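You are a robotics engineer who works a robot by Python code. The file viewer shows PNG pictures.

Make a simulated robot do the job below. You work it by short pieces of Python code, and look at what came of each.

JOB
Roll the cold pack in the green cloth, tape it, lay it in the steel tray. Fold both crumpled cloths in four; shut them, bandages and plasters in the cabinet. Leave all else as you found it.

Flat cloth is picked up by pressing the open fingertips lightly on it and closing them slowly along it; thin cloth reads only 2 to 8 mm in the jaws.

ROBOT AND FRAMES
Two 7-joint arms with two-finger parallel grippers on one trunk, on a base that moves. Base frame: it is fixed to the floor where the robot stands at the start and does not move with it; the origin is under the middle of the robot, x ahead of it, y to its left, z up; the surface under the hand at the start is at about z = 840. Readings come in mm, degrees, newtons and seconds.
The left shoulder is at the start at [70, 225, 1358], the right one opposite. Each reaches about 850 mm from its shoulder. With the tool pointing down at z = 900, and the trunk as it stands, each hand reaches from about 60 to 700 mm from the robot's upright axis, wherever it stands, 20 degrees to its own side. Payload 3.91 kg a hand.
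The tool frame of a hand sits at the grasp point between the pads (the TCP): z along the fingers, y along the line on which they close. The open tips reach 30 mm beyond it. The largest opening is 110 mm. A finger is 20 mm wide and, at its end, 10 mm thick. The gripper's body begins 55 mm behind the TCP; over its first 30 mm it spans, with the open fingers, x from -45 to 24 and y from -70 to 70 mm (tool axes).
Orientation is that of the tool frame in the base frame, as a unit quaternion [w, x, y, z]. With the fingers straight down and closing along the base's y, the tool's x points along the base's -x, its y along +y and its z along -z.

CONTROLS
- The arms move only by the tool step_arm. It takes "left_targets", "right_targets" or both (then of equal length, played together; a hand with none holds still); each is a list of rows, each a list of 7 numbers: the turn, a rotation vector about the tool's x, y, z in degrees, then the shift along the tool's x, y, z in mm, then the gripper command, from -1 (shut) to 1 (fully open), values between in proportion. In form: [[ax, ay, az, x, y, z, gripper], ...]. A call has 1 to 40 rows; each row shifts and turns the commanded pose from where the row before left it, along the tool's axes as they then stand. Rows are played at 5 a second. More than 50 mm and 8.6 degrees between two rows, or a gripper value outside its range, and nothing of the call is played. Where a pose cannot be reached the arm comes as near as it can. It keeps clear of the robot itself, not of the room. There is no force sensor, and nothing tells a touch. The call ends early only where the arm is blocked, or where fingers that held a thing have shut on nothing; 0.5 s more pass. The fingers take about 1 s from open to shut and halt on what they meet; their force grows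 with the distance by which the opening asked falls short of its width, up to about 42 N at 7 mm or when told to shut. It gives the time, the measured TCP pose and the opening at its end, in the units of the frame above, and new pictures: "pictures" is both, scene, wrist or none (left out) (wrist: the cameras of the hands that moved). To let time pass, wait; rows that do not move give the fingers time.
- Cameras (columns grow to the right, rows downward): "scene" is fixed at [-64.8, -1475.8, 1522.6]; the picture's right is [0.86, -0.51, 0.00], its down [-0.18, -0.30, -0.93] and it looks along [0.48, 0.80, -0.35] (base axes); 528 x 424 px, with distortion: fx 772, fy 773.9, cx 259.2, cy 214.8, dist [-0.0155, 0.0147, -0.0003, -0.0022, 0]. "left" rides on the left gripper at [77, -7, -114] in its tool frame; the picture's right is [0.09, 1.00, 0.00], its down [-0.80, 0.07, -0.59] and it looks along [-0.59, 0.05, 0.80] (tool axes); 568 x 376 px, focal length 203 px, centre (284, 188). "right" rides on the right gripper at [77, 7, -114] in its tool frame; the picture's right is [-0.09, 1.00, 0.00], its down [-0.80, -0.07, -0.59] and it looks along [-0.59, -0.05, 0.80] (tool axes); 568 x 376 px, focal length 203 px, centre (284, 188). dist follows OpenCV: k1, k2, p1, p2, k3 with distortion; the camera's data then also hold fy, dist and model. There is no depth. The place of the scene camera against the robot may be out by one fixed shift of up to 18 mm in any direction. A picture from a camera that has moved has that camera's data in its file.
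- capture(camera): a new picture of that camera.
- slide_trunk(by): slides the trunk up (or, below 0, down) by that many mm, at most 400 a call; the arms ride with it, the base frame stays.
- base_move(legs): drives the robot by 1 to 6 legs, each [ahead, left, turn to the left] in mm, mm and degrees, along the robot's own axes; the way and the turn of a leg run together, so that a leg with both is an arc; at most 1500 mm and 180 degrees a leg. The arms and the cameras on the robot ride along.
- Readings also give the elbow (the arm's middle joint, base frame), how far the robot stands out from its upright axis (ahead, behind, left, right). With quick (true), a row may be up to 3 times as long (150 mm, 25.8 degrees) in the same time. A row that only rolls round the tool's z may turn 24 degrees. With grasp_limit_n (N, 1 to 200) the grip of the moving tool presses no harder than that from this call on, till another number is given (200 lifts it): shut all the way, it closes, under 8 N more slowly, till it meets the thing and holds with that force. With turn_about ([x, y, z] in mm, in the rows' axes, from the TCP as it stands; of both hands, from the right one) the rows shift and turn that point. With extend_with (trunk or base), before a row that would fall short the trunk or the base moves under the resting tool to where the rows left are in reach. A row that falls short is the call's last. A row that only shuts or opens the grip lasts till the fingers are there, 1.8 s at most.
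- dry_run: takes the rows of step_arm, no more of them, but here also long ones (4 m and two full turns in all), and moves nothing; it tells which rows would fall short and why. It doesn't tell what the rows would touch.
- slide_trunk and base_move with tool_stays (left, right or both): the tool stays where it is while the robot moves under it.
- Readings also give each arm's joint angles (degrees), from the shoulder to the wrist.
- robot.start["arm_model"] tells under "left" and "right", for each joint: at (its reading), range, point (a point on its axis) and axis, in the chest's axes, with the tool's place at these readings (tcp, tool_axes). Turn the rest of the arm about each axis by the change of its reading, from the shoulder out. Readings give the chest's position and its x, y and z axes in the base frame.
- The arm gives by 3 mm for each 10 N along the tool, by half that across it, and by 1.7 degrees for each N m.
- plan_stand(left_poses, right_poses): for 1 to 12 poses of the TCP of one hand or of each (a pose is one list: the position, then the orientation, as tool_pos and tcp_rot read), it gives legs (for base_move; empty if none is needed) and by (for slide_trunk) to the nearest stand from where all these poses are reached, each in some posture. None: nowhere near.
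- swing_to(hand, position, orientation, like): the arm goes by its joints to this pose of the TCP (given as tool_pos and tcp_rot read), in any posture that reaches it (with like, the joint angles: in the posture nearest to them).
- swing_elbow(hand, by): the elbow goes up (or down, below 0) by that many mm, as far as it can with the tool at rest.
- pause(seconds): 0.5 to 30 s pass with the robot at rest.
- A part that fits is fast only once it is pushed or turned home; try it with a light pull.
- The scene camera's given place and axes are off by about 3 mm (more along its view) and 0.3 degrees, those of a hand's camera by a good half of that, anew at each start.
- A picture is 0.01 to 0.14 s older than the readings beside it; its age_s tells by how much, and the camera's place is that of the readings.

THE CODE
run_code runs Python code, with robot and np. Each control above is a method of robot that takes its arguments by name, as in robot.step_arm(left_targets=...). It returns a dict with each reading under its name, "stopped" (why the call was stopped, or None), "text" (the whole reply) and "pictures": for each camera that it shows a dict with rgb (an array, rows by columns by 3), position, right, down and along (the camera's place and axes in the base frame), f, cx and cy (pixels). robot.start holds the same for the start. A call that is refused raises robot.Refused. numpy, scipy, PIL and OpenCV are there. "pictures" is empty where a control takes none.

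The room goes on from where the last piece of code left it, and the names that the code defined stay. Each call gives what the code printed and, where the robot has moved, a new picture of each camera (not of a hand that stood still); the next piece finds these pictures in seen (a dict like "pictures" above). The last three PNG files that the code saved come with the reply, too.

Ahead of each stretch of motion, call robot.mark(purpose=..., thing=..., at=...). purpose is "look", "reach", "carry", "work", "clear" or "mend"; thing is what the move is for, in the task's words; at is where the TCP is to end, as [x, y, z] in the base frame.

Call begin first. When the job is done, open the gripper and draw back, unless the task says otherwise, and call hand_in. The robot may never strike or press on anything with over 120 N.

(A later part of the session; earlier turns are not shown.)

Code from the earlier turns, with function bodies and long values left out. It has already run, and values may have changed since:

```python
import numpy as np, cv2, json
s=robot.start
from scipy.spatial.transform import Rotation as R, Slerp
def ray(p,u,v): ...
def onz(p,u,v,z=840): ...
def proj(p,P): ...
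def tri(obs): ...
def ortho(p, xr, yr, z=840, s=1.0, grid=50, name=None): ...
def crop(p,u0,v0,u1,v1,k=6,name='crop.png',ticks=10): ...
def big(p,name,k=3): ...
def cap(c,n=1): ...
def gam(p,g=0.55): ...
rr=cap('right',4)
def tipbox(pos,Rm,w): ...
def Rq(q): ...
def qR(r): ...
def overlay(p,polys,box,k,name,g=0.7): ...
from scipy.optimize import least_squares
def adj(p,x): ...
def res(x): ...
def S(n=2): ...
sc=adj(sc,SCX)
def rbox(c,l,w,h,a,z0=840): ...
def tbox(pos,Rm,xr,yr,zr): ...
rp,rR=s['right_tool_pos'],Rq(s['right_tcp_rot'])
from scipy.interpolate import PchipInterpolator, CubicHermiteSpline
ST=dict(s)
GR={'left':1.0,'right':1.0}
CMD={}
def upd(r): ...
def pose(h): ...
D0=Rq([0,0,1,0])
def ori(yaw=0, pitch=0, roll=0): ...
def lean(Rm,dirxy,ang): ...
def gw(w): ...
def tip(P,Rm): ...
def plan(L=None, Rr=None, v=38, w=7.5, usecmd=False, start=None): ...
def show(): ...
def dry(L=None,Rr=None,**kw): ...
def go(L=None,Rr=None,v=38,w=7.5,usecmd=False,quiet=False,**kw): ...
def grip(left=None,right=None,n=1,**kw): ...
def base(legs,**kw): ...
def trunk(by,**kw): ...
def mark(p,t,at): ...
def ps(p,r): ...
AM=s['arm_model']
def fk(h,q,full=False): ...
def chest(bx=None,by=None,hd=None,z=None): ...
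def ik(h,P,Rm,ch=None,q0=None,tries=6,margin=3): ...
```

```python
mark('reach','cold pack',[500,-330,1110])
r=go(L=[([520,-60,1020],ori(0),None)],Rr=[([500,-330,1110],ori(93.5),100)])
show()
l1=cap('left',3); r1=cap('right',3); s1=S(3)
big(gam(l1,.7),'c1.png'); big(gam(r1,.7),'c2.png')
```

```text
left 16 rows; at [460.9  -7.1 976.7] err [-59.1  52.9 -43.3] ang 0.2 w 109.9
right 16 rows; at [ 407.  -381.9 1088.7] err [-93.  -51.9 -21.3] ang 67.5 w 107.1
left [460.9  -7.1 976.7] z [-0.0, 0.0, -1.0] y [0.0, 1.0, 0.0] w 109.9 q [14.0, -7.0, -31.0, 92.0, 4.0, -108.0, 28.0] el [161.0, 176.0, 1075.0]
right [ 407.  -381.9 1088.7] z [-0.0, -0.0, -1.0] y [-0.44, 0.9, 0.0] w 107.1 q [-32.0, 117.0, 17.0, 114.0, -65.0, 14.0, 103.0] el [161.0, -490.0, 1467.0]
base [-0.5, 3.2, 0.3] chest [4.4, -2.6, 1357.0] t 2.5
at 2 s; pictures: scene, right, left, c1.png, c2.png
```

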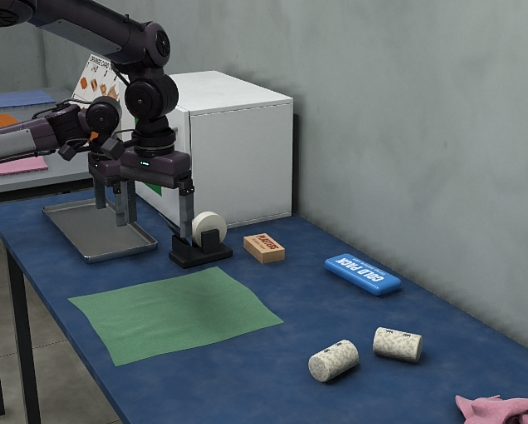

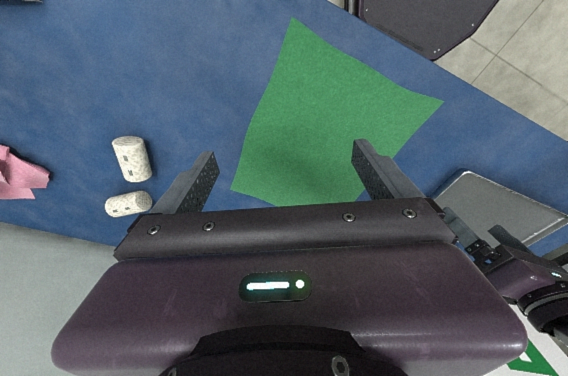

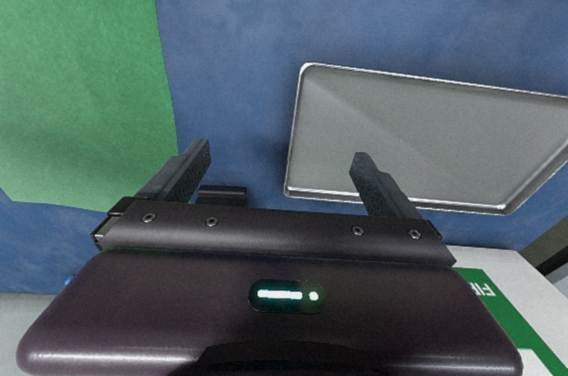

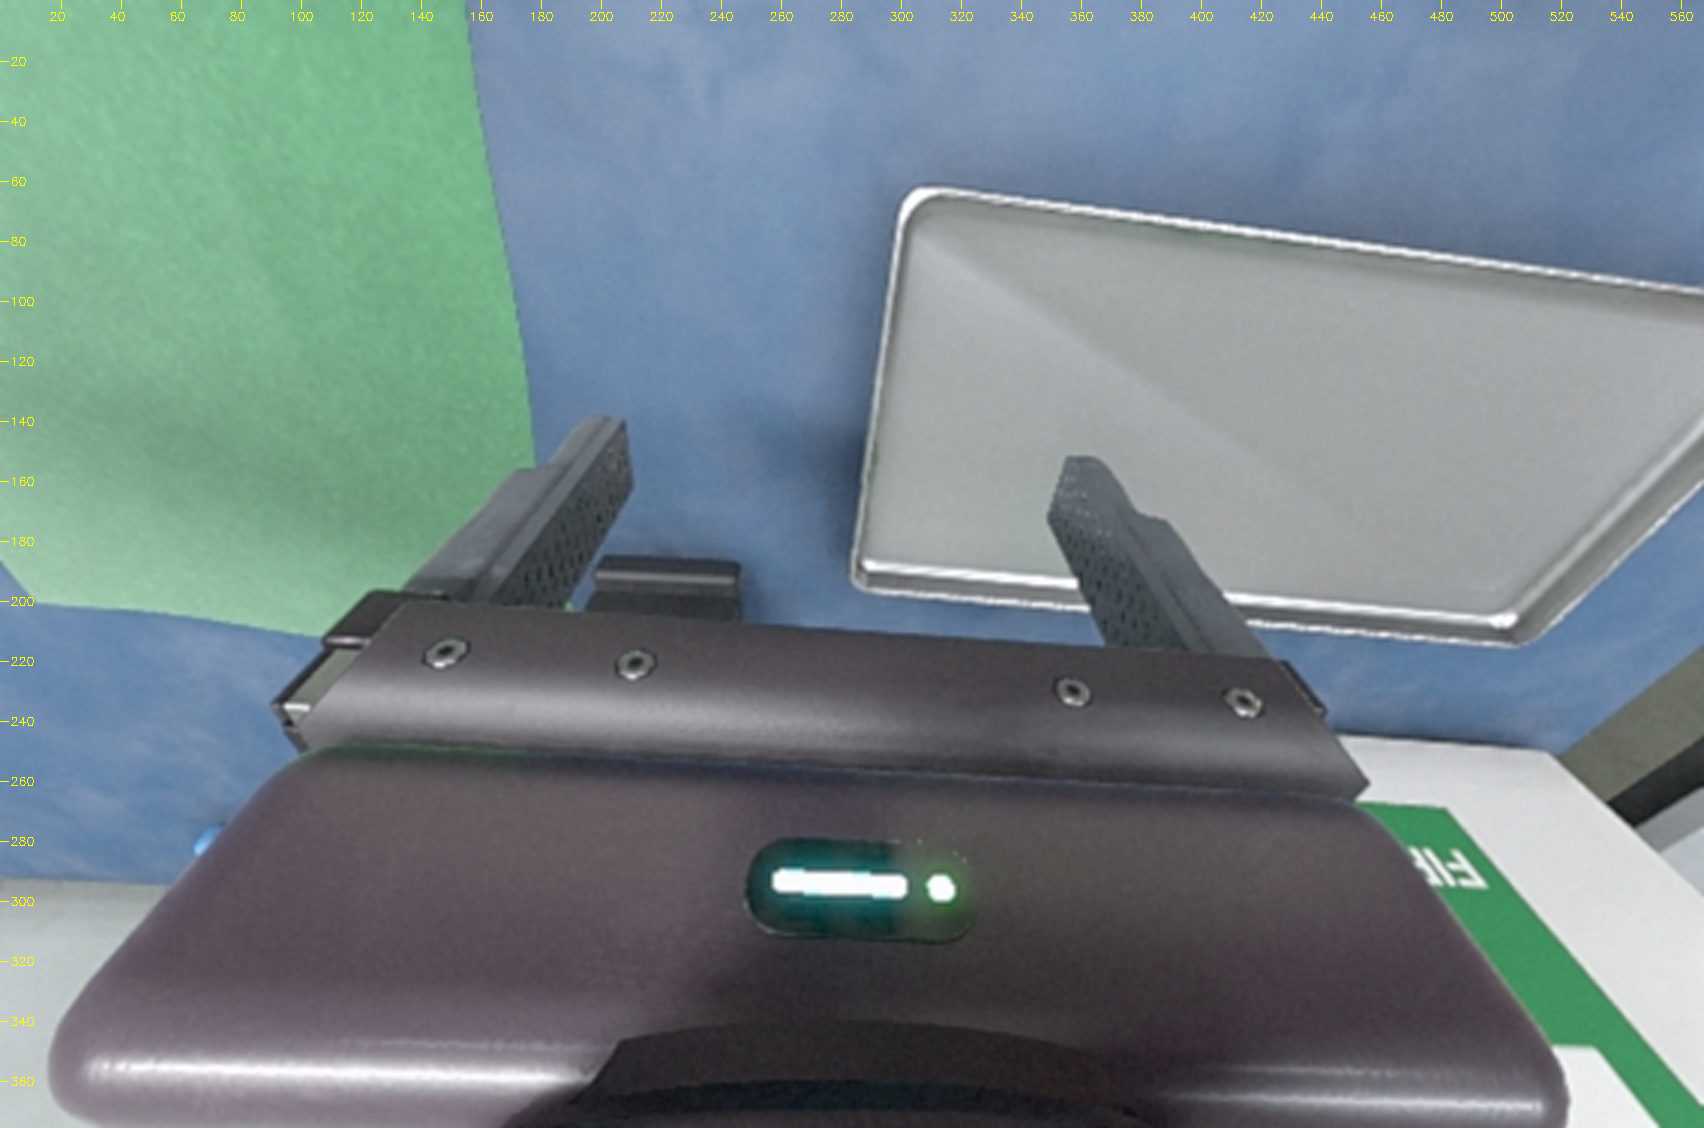

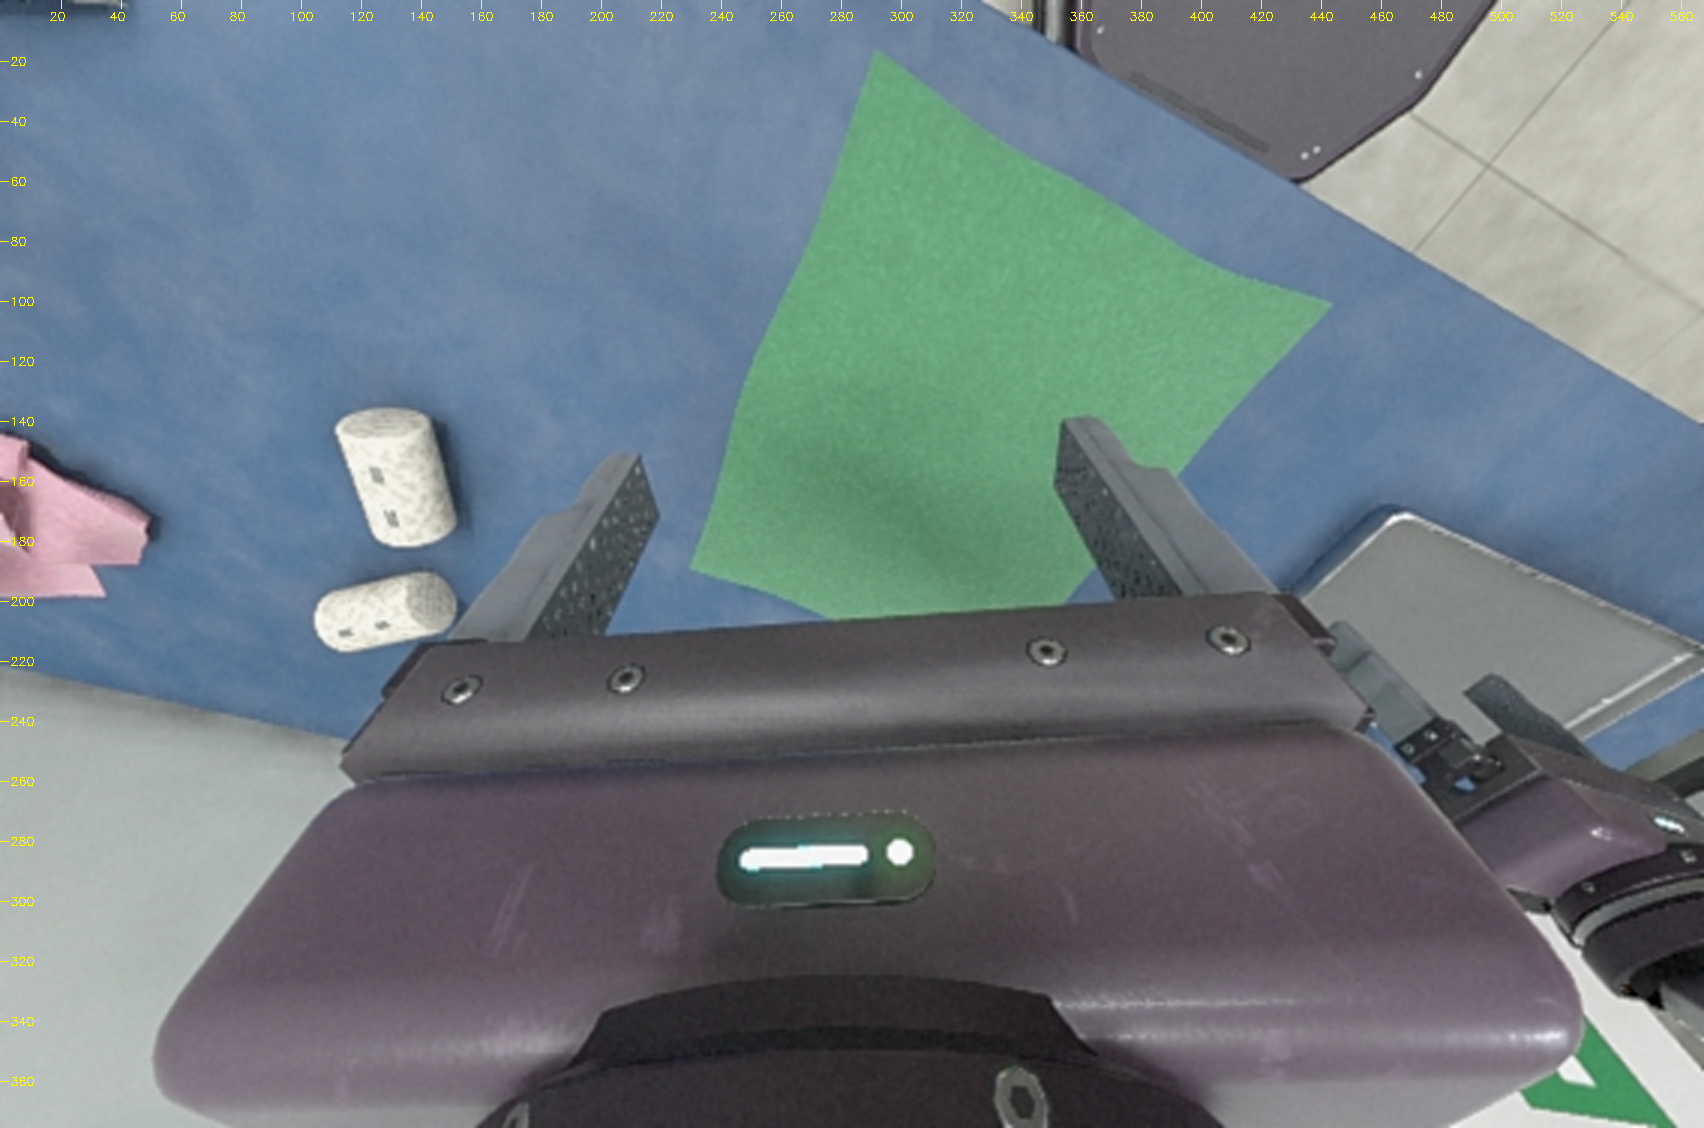

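```python
print(r['text'])
dry(L=[([520,-60,1020],ori(0),None)],Rr=[([500,-330,1110],ori(93.5),100)])
dry(L=[([520,-60,1020],ori(0),None)])
dry(Rr=[([500,-330,1110],ori(93.5),100)])
dry(Rr=[([520,-380,1060],ori(93.5),100)])
```

```text
clock: 2.5
left_tool_pos: [460.9, -7.1, 976.7]
left_tcp_rot: [-0.001, 0.0, 1.0, 0.001]
left_grip_width: 109.9
left_joint angles: [14.5, -7.3, -31.3, 92.1, 4.4, -108.2, 27.9]
left_elbow: [161.0, 176.0, 1075.0]
left hand out of reach, approached as far as the arm can: row 5 (row 5: the arm would meet the robot's body; short by 4.0 mm and 0.0 degrees)
right_tool_pos: [407.0, -381.9, 1088.7]
right_tcp_rot: [-0.001, -0.225, 0.974, 0.0]
right_grip_width: 107.1
right_joint angles: [-32.0, 117.0, 17.3, 114.2, -64.8, 13.5, 102.8]
right_elbow: [161.0, -490.0, 1467.0]
left joints allow a turn about the tool's z of: [0.0, -180.0]
right joints allow a turn about the tool's z of: [70.0, -290.0]
trunk travel left (down, up): [-853.0, 87.0]
robot x, y, heading: [-0.5, 3.2, 0.3]
stands out: [510.0, 260.0, 280.0, 570.0]
chest position: [4.4, -2.6, 1357.0]
chest axes: [[1.0, 0.0, -0.0032], [0.0, 1.0, 0.0019], [0.0032, -0.0019, 1.0]]
11 rows: left hand would fall short: row 2, 3, 4, 5, 6, 7, 8, 9, 10 (row 2: the arm would meet the robot's body; short by 7.0 mm and 0.0 degrees; another posture of the arm reaches the last pose; with extend_with the robot looks for a place from which the rows are in reach)
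4 rows: left hand would fall short: row 1, 2, 3, 4 (row 1: the arm would meet the robot's body; short by 16.0 mm and 0.0 degrees; another posture of the arm reaches the last pose; with extend_with the robot looks for a place from which the rows are in reach)
11 rows: every row is in reach
11 rows: every row is in reach
at 2 s; pictures: scene
```

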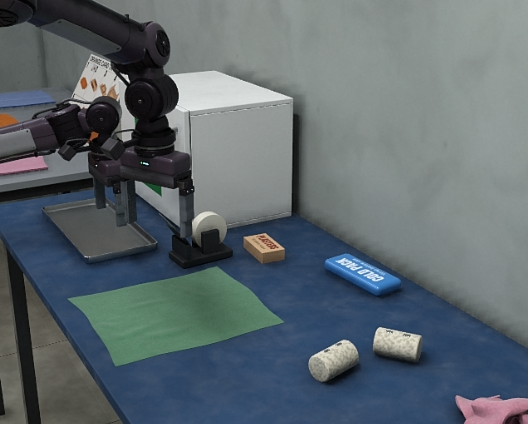

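```python
def dry(L=None,Rr=None,**kw):
    rows,_=plan(L,Rr,**kw); N=len(next(iter(rows.values())))
    r=robot.dry_run(**{h+'_targets':rw[:40] for h,rw in rows.items()}); print(N,'rows:',r['text']); return 'every row is in reach' in r['text']
def go(L=None,Rr=None,v=38,w=7.5,usecmd=False,quiet=False,force=False,**kw):
    rows,ends=plan(L,Rr,v,w,usecmd); N=len(next(iter(rows.values())))
    for i in range(0,N,40):
        a={h+'_targets':rw[i:i+40] for h,rw in rows.items()}
        t=robot.dry_run(**a)['text']
        if 'every row is in reach' not in t and not force: raise RuntimeError('dry run (from row %d): '%i+t)
        r=upd(robot.step_arm(**a,**kw))
        bad=[x for x in r['text'].split('\n') if 'out of reach' in x or 'blocked' in x]
        if r['stopped'] or bad:
            for h,e in ends.items(): GR[h]=rows[h][min(i+39,N-1)][6]; CMD[h]=pose(h)
            print(r['text']); raise RuntimeError('STOPPED %s %s'%(r['stopped'],bad))
    for h,e in ends.items():
        GR[h]=e[2]; CMD[h]=(e[0],e[1]); p,q=pose(h)
        if not quiet: print(h,N,'rows; at',p,'err',p-e[0],'ang',round(np.degrees((q.inv()*e[1]).magnitude()),1),'w',ST[h+'_grip_width'])
    return r
GR['right']=gw(107)
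def sols(h,P,Rm,ch=None,n=25):
    out=[]; lo,hi=np.array(AM[h]['range']).T; rng=np.random.default_rng(1)
    for k in range(n):
        e,q,el=ik(h,P,Rm,ch,q0=rng.uniform(lo,hi),tries=1)
        if e<1.5: out.append((min((q-lo).min(),(hi-q).min()),q,el))
    out.sort(key=lambda t:-t[0])
    for m,q,el in out: print(round(m),q.round(),el.round())
    return out
o=sols('left',[400,140,1130],ori(0))
print()
o=sols('left',[450,-180,872],ori(0),chest(50,-277,0,1300))
```

```text
3 [ 110.   41. -105.  120.  -81.   12.  168.] [ 298.  406. 1433.]
3 [ 110.   41. -105.  120.  -81.   12.  168.] [ 298.  406. 1433.]
3 [-63. 141.  67. 120. -74.  15. 169.] [ 292.  400. 1461.]
3 [-63. 141.  67. 120. -74.  15. 169.] [ 292.  400. 1461.]
3 [ 115.   39. -111.  120.  -76.   14.  169.] [ 294.  401. 1453.]
3 [ 110.   41. -105.  120.  -81.   12.  168.] [ 298.  406. 1433.]
3 [ 110.   41. -105.  120.  -81.   12.  168.] [ 298.  406. 1433.]
3 [ 110.   41. -105.  120.  -81.   12.  168.] [ 298.  406. 1433.]
3 [ 110.   41. -105.  120.  -81.   12.  168.] [ 298.  406. 1433.]
3 [ 110.   41. -105.  120.  -81.   12.  168.] [ 298.  406. 1433.]
3 [ 110.   41. -105.  120.  -81.   12.  168.] [ 298.  406. 1433.]

13 [  76.   30. -105.  101.  -71.  -16.  159.] [ 380.   81. 1231.]
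12 [  77.   30. -106.  101.  -70.  -15.  160.] [ 382.   80. 1235.]
12 [  78.   30. -108.  101.  -69.  -14.  160.] [ 383.   79. 1239.]
11 [  -2.    5.  -26.  107.   16. -104.   11.] [ 128.  -36. 1000.]
11 [  -5.   -3.  -15.  107.  -17. -104.   31.] [ 114.  -74. 1000.]
11 [  72.   31. -100.  100.  -73.  -18.  158.] [ 374.   84. 1217.]
11 [  72.   31. -100.  100.  -73.  -18.  158.] [ 374.   84. 1217.]
3 [ 63.  32. -88.  99. -81. -25. 154.] [ 356.   87. 1179.]
3 [ 63.  32. -88.  99. -81. -25. 154.] [ 356.   87. 1179.]
3 [ 63.  32. -88.  99. -81. -25. 154.] [ 356.   87. 1179.]
3 [ 63.  32. -88.  99. -81. -25. 154.] [ 356.   87. 1179.]
3 [ 63.  32. -88.  99. -81. -25. 154.] [ 356.   87. 1179.]
3 [  -1.  -20.    5.  101.  -70. -111.   62.] [ 134. -156. 1017.]
at 2 s; pictures: none, as the robot has not moved
```

```python
def simswing(h,q1,n=10):
    c,A=chest(); q0=np.array(ST[h+'_joint angles'])
    for t in np.linspace(0,1,n+1):
        p,a,pts=fk(h,q0+(q1-q0)*t,True); print(round(t,1),(c+A@(p+30*a[:,2])).round(),'z',np.round(A@a[:,2],2).tolist(),'wrist',(c+A@pts[5]).round(),'el',(c+A@pts[3]).round())
tg=[400,160,1100]
e,q1,el=ik('left',tg,ori(-90),q0=[105,45,-115,118,-65,15,-100],tries=1); print(e,q1,el)
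simswing('left',q1)
```

```text
0.0 [ 104.2   44.6 -104.9  119.7  -80.8    6.3   74.3] [ 292.   421.9 1407.7]
0.0 [458.  -5. 948.] z [0.0, 0.0, -1.0] wrist [ 458.   -5. 1168.] el [ 161.  177. 1075.]
0.1 [ 535.  -29. 1013.] z [0.38, -0.01, -0.93] wrist [ 451.  -27. 1217.] el [ 204.  202. 1089.]
0.2 [ 577.  -68. 1082.] z [0.64, -0.11, -0.76] wrist [ 436.  -43. 1249.] el [ 243.  227. 1111.]
0.3 [ 585. -110. 1135.] z [0.76, -0.27, -0.59] wrist [ 418.  -50. 1266.] el [ 277.  252. 1141.]
0.4 [ 568. -142. 1160.] z [0.75, -0.43, -0.5] wrist [ 404.  -47. 1271.] el [ 304.  278. 1176.]
0.5 [ 540. -153. 1156.] z [0.66, -0.55, -0.51] wrist [ 395.  -33. 1269.] el [ 324.  303. 1216.]
0.6 [ 512. -135. 1131.] z [0.54, -0.58, -0.61] wrist [ 393.   -8. 1265.] el [ 334.  329. 1257.]
0.7 [ 488.  -86. 1098.] z [0.42, -0.51, -0.75] wrist [ 395.   26. 1263.] el [ 336.  353. 1300.]
0.8 [ 465.  -13. 1073.] z [0.3, -0.37, -0.88] wrist [ 399.   68. 1267.] el [ 329.  377. 1340.]
0.9 [ 437.   74. 1062.] z [0.16, -0.18, -0.97] wrist [ 402.  113. 1276.] el [ 314.  400. 1377.]
1.0 [ 400.  160. 1070.] z [-0.0, -0.0, -1.0] wrist [ 400.  160. 1290.] el [ 292.  422. 1408.]
at 2 s; pictures: none, as the robot has not moved
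```

```python
def swing(h,P,Rm,like):
    r=upd(robot.swing_to(hand=h,position=[float(x) for x in P],orientation=qR(Rm),like=[float(x) for x in like])); print(r['stopped']); CMD[h]=pose(h); show(); return r
mark('reach','green cloth',tg)
swing('left',tg,ori(-90),q1)
mark('reach','cold pack',[520,-330,1100])
go(Rr=[([520,-330,1100],ori(93.5),100)])
l1=cap('left',3); r1=cap('right',3); s1=S(3)
big(gam(l1,.7),'c1.png'); big(gam(r1,.7),'c2.png'); crop(gam(s1),130,190,240,275,12,'c3.png')
```

```text
None
left [ 400.   160.8 1099.9] z [-0.0, -0.0, -1.0] y [1.0, -0.0, -0.0] w 109.9 q [112.0, 44.0, -113.0, 122.0, -75.0, 9.0, 76.0] el [287.0, 419.0, 1435.0]
right [ 407.4 -381.7 1088.6] z [-0.0, -0.0, -1.0] y [-0.44, 0.9, 0.0] w 107.1 q [-32.0, 117.0, 17.0, 114.0, -65.0, 13.0, 103.0] el [161.0, -490.0, 1467.0]
base [-0.5, 3.2, 0.3] chest [5.0, -1.0, 1357.6] t 6.4
right 11 rows; at [ 519.8 -329.8 1100.1] err [-0.2  0.2  0.1] ang 0.2 w 100.1
at 9 s; pictures: scene, right, left, c1.png, c2.png, c3.png
```

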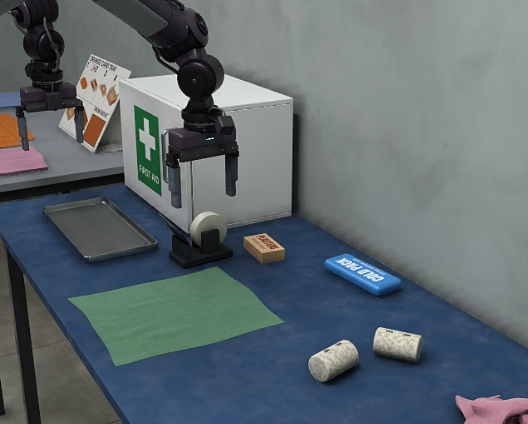

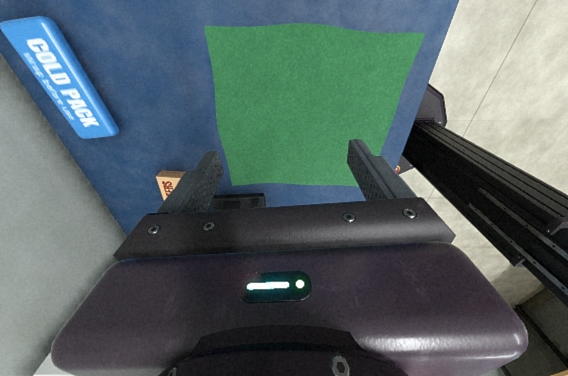

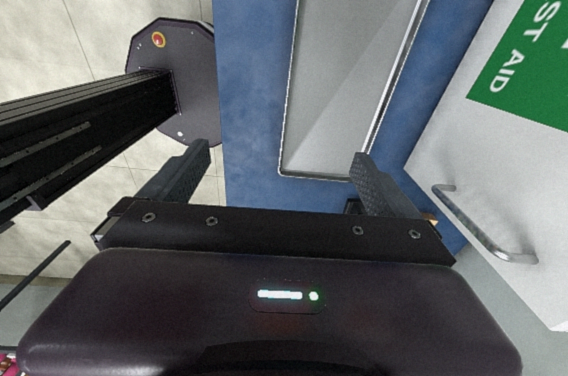

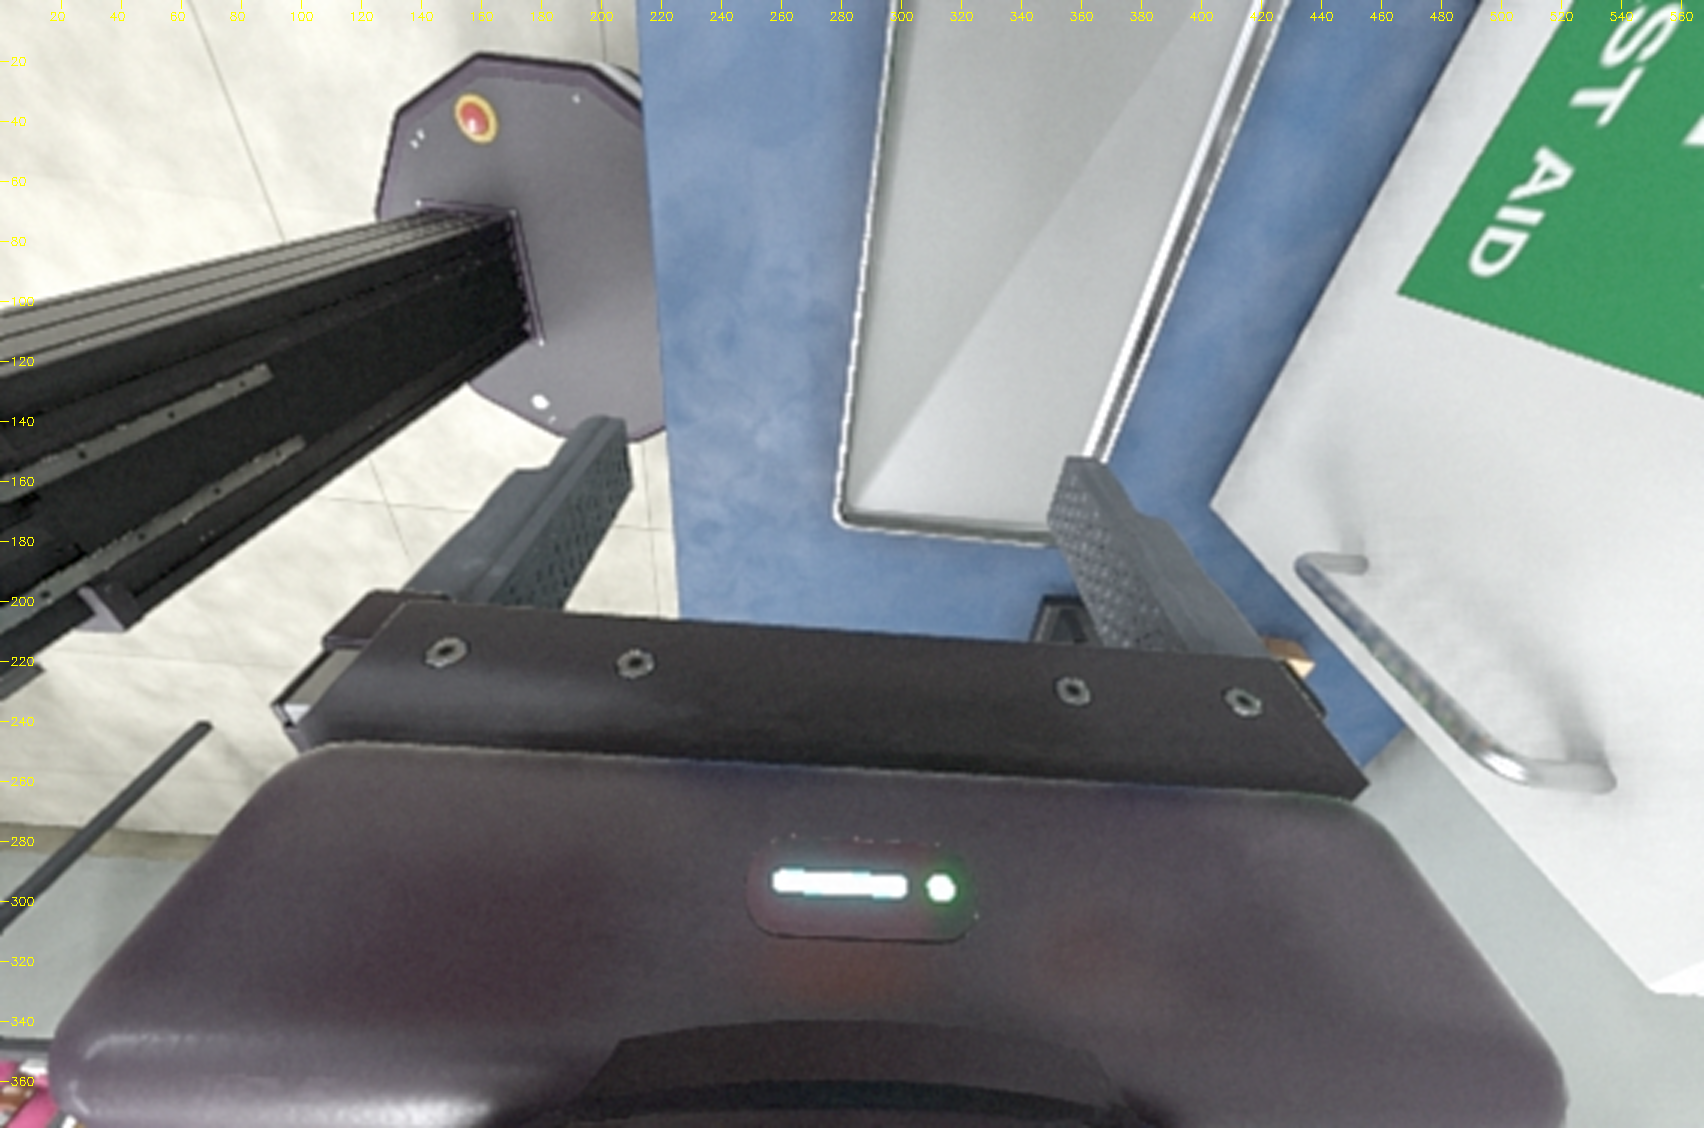

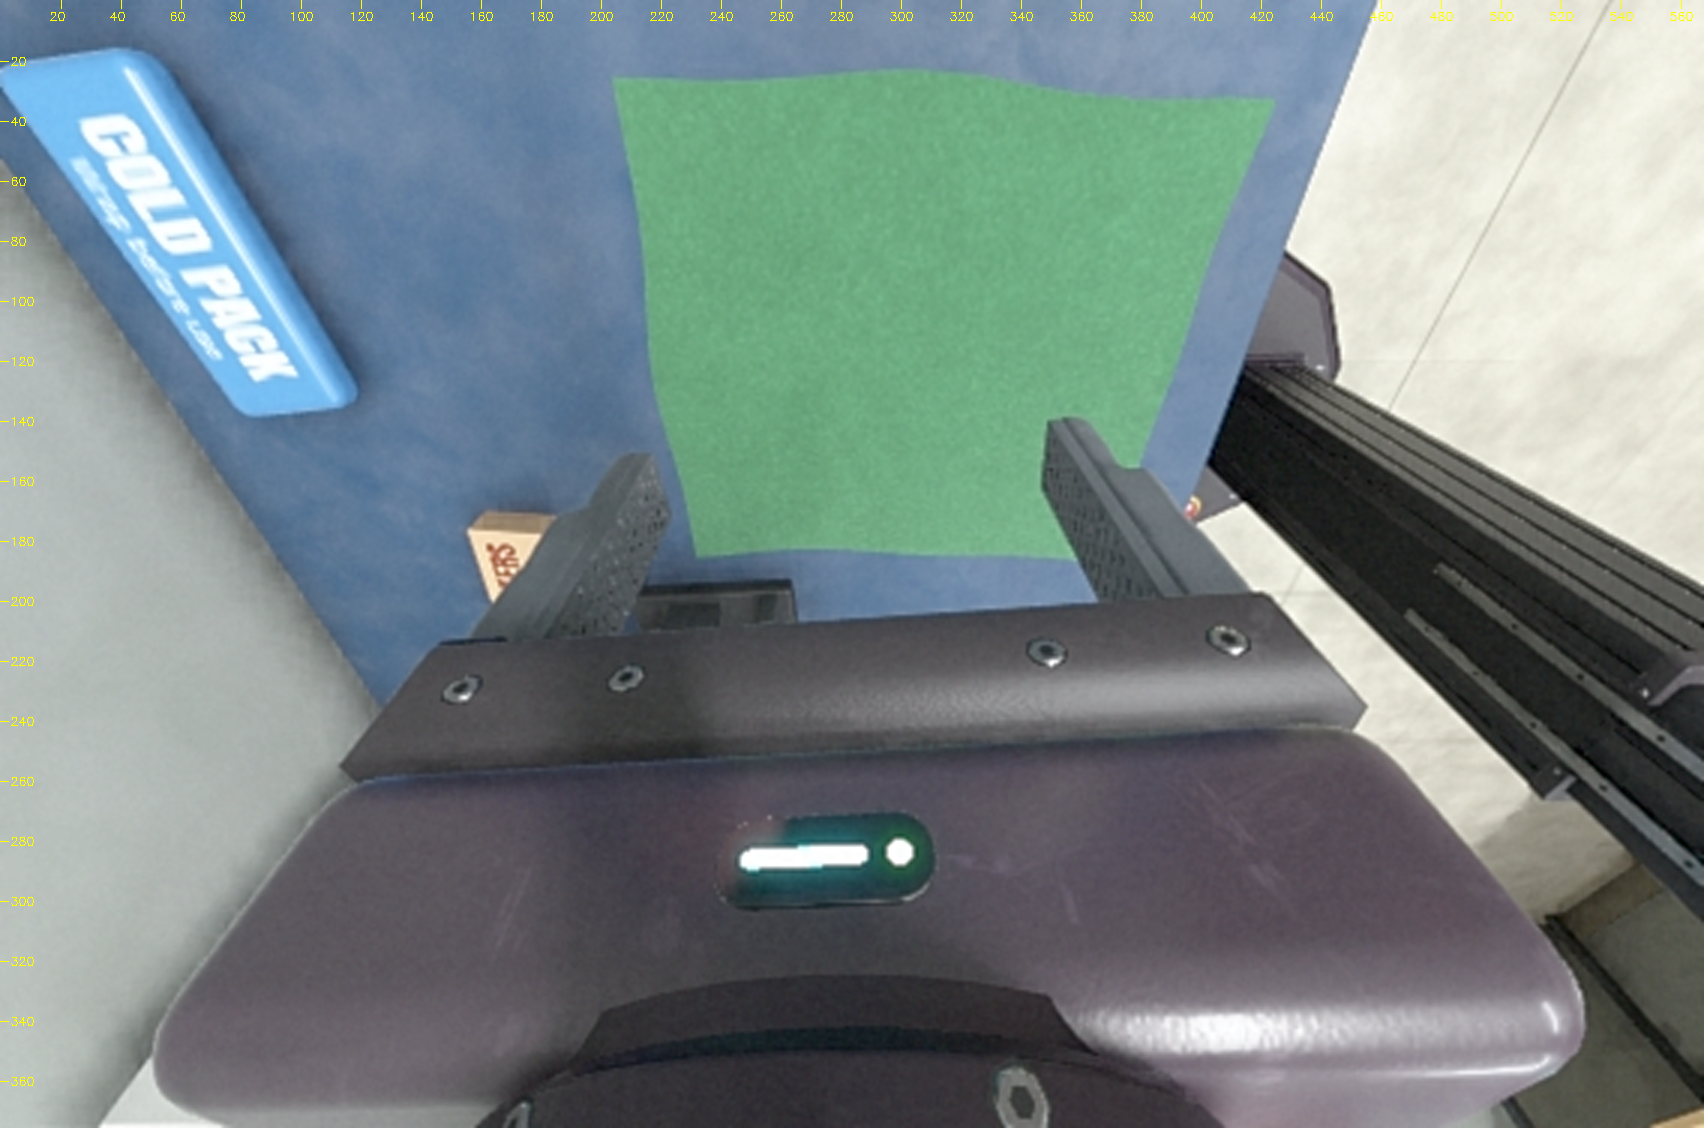

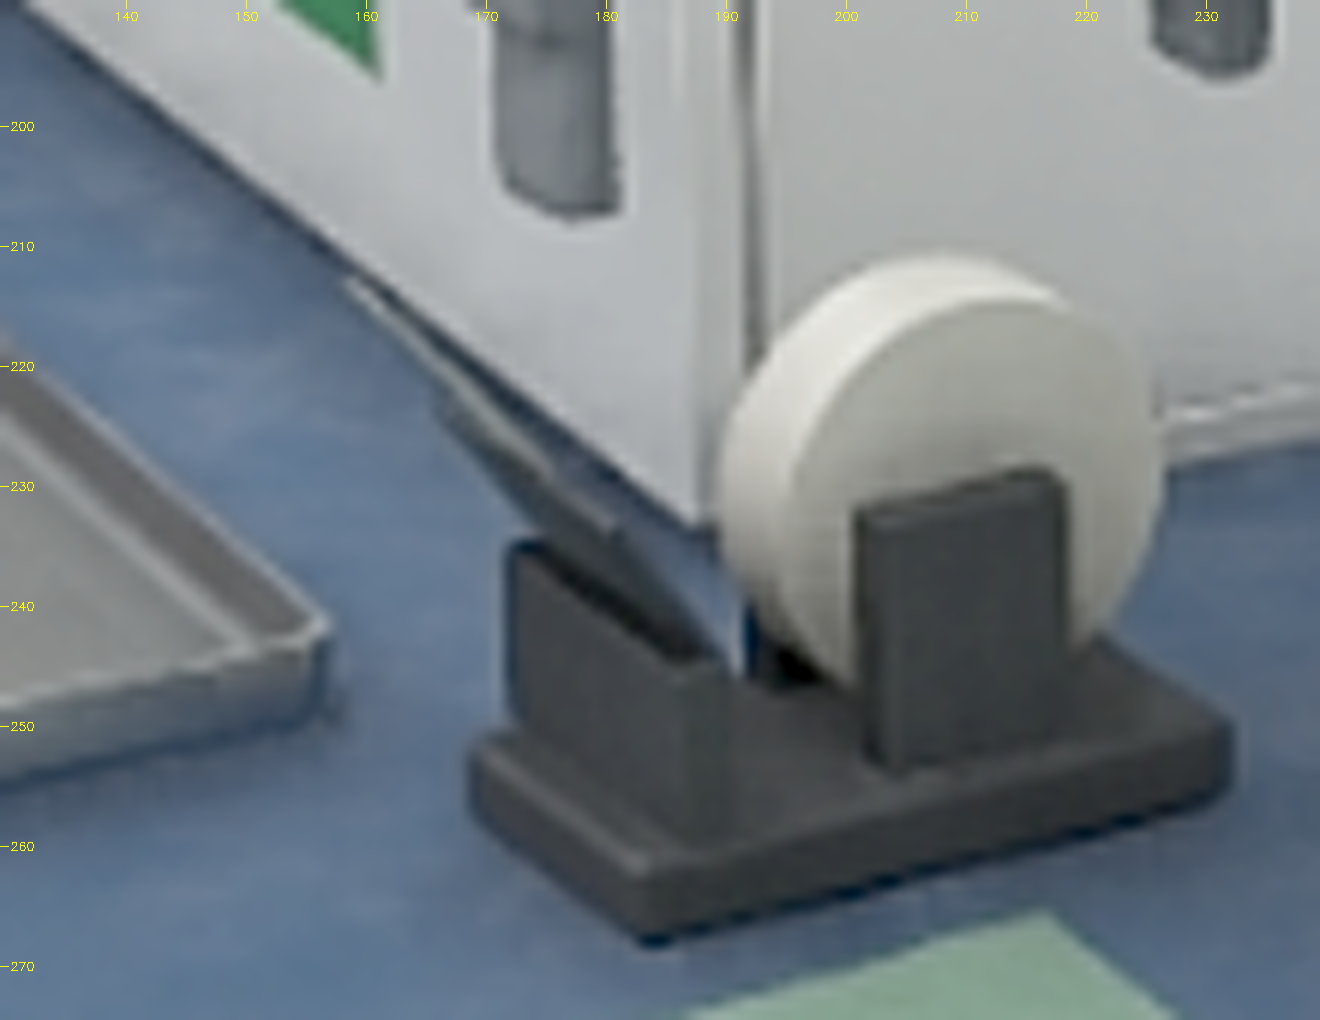

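```python
for z in(200,250,300): print(z,onz(l1,171,70,z),onz(l1,179,113,z),onz(r1,414,123,z))
ortho(r1,(780,950),(-500,-200),z=862,s=4,grid=20,name='o1.png')
ortho(r1,(250,700),(-500,-50),z=841,s=2,grid=50,name='o3.png')
for bx,by,hd,z in [(200,-230,0,1357),(230,-230,0,1357),(200,-230,0,1280),(200,-260,0,1250),(210,-277,0,1280)]:
    print((bx,by,hd,z),[ (ik('right',[860,-356,874],ori(93.5,p),chest(bx,by,hd,z),q0=[85,20,-130,40,-50,40,40],tries=2)[:2]) for p in (0,5)])
show()
# table height from cloth corners
print(tri([(rr,276.5,48),(r1,424.5,32.5)]),tri([(rr,478,35.5),(l1,0,0)])[0]*0)
print(tri([(s1,116,366),(r1,424.5,32.5)]),tri([(s1,283.5,322),(r1,204,25.5)]),tri([(s1,217.5,266),(r1,231.5,185)]))
```

```text
200 [-87.8  82.1 200. ] [ -93.1 -101.6  200. ] [-128.1  -43.1  200. ]
250 [-64.1  89.8 250. ] [-69.1 -84.9 250. ] [-96.3 -61.  250. ]
300 [-40.4  97.5 300. ] [-45.1 -68.1 300. ] [-64.5 -78.9 300. ]
(200, -230, 0, 1357) [(np.float64(21.0), array([  71.2,   -8.4, -144. ,   13.1,  -46. ,   38.5,   45.5])), (np.float64(8.9), array([  70.5,   -8.9, -144. ,   12.4,  -44.8,   35.8,   46.1]))]
(230, -230, 0, 1357) [(np.float64(3.2), array([  71.2,   -9. , -144. ,   14.2,  -49.9,   39.4,   44.2])), (np.float64(0.0), array([  74.8,   -2. , -129.7,   27.2,  -51.7,   21.8,   40.6]))]
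(200, -230, 0, 1280) [(np.float64(5.1), array([  80. ,   -8.7, -144. ,   16.7,  -55.6,   44.1,   41.7])), (np.float64(0.0), array([  82.8,   -3.1, -131.8,   26.8,  -57.2,   28.8,   39.6]))]
(200, -260, 0, 1250) [(np.float64(4.6), array([  83.5,  -11.4, -144. ,   18.2,  -58.3,   45.6,   43.3])), (np.float64(0.0), array([  86.4,   -5.6, -131.6,   28.5,  -59.7,   29.9,   42.1]))]
(210, -277, 0, 1280) [(np.float64(5.5), array([  80. ,  -13. , -144. ,   17.1,  -56. ,   43.4,   45.9])), (np.float64(0.0), array([  82.2,   -8.3, -131.7,   25.2,  -58.3,   28.4,   43. ]))]
left [ 399.9  161.  1099.7] z [0.0, -0.0, -1.0] y [1.0, 0.0, 0.0] w 109.9 q [112.0, 44.0, -113.0, 122.0, -75.0, 9.0, 76.0] el [287.0, 419.0, 1436.0]
right [ 519.8 -329.8 1100.1] z [0.0, -0.0, -1.0] y [-1.0, -0.06, 0.0] w 100.1 q [-50.0, 140.0, 28.0, 94.0, -54.0, 27.0, 44.0] el [262.0, -409.0, 1499.0]
base [-0.5, 3.2, 0.3] chest [5.8, -0.5, 1358.7] t 9.0
(array([ 307.1, -407.1,  834.6]), [array([ 0.1, -0.1]), array([ 0. , -0.1])]) [0. 0. 0.]
(array([ 309.2, -406.6,  839.5]), [array([0.4, 0.2]), array([0.3, 0.3])]) (array([ 630.9, -423.5,  838.2]), [array([ 1. , -0.3]), array([1.4, 0.6])]) (array([ 645. , -137.5,  836. ]), [array([0.3, 0. ]), array([0.2, 0.1])])
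at 9 s; pictures: o1.png, o3.png
```

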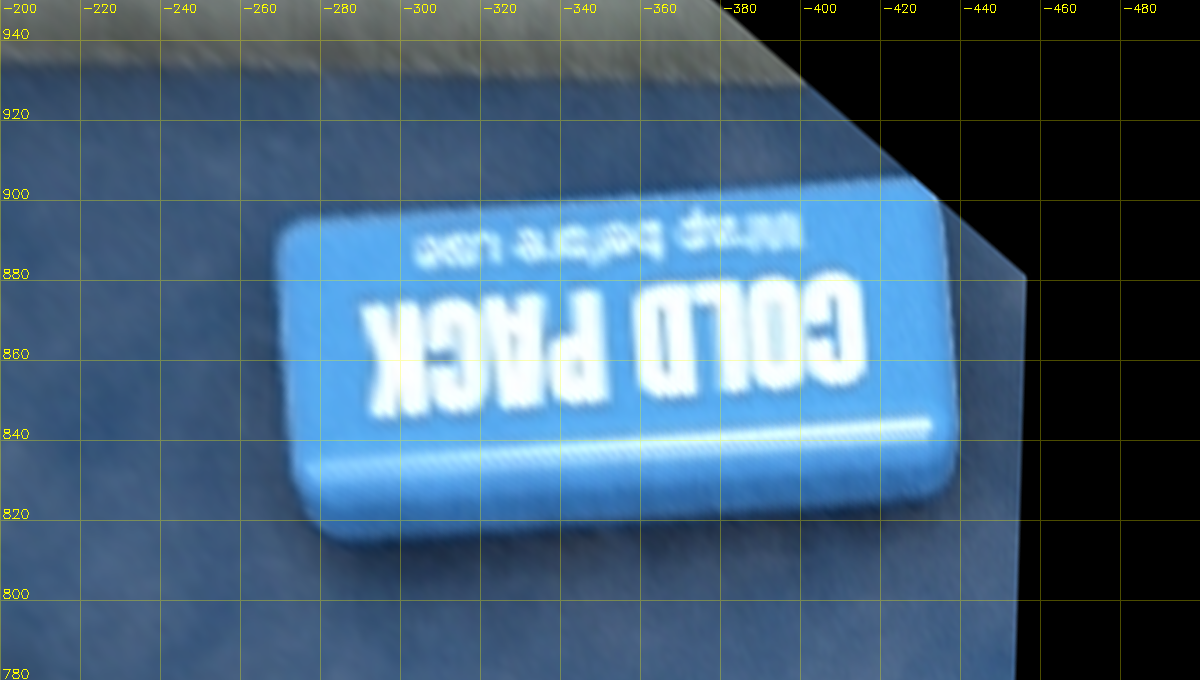

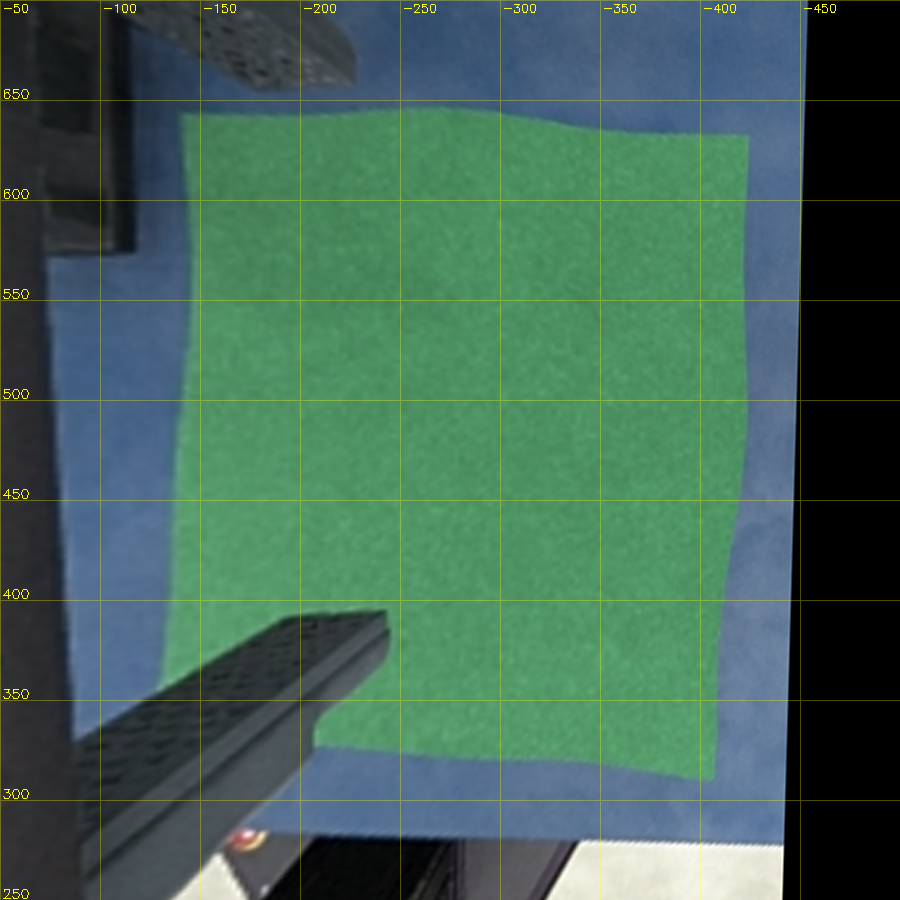

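```python
mark('reach','cold pack',[765,-550,1100])
base([[245,-225,0]])
l1=cap('left',3); r1=cap('right',3)
big(gam(l1,.7),'c1.png'); big(gam(r1,.7),'c2.png')
dry(Rr=[([862,-355,940],ori(93.8,3),100),([864,-355,874],ori(93.8,3),100)])
```

```text
None
left [ 642.8  -61.1 1099.5] z [-0.0, 0.0, -1.0] y [1.0, 0.0, -0.0] w 109.9 q [112.0, 44.0, -113.0, 122.0, -75.0, 9.0, 76.0] el [529.0, 197.0, 1436.0]
right [ 762.8 -551.8 1099.6] z [0.0, 0.0, -1.0] y [-1.0, -0.06, 0.0] w 100.1 q [-50.0, 140.0, 28.0, 94.0, -54.0, 27.0, 44.0] el [505.0, -630.0, 1499.0]
base [239.8, -224.7, -0.0] chest [248.9, -222.7, 1358.7] t 11.8
11 rows: right hand would fall short: row 3, 4, 5, 6, 7, 8, 9, 10, 11 (row 3: joint 1, 2 at its end (1 is at the shoulder); short by 6.0 mm and 0.0 degrees; another posture of the arm reaches the last pose; with extend_with the robot looks for a place from which the rows are in reach)
at 12 s; pictures: scene, right, left, c1.png, c2.png
```

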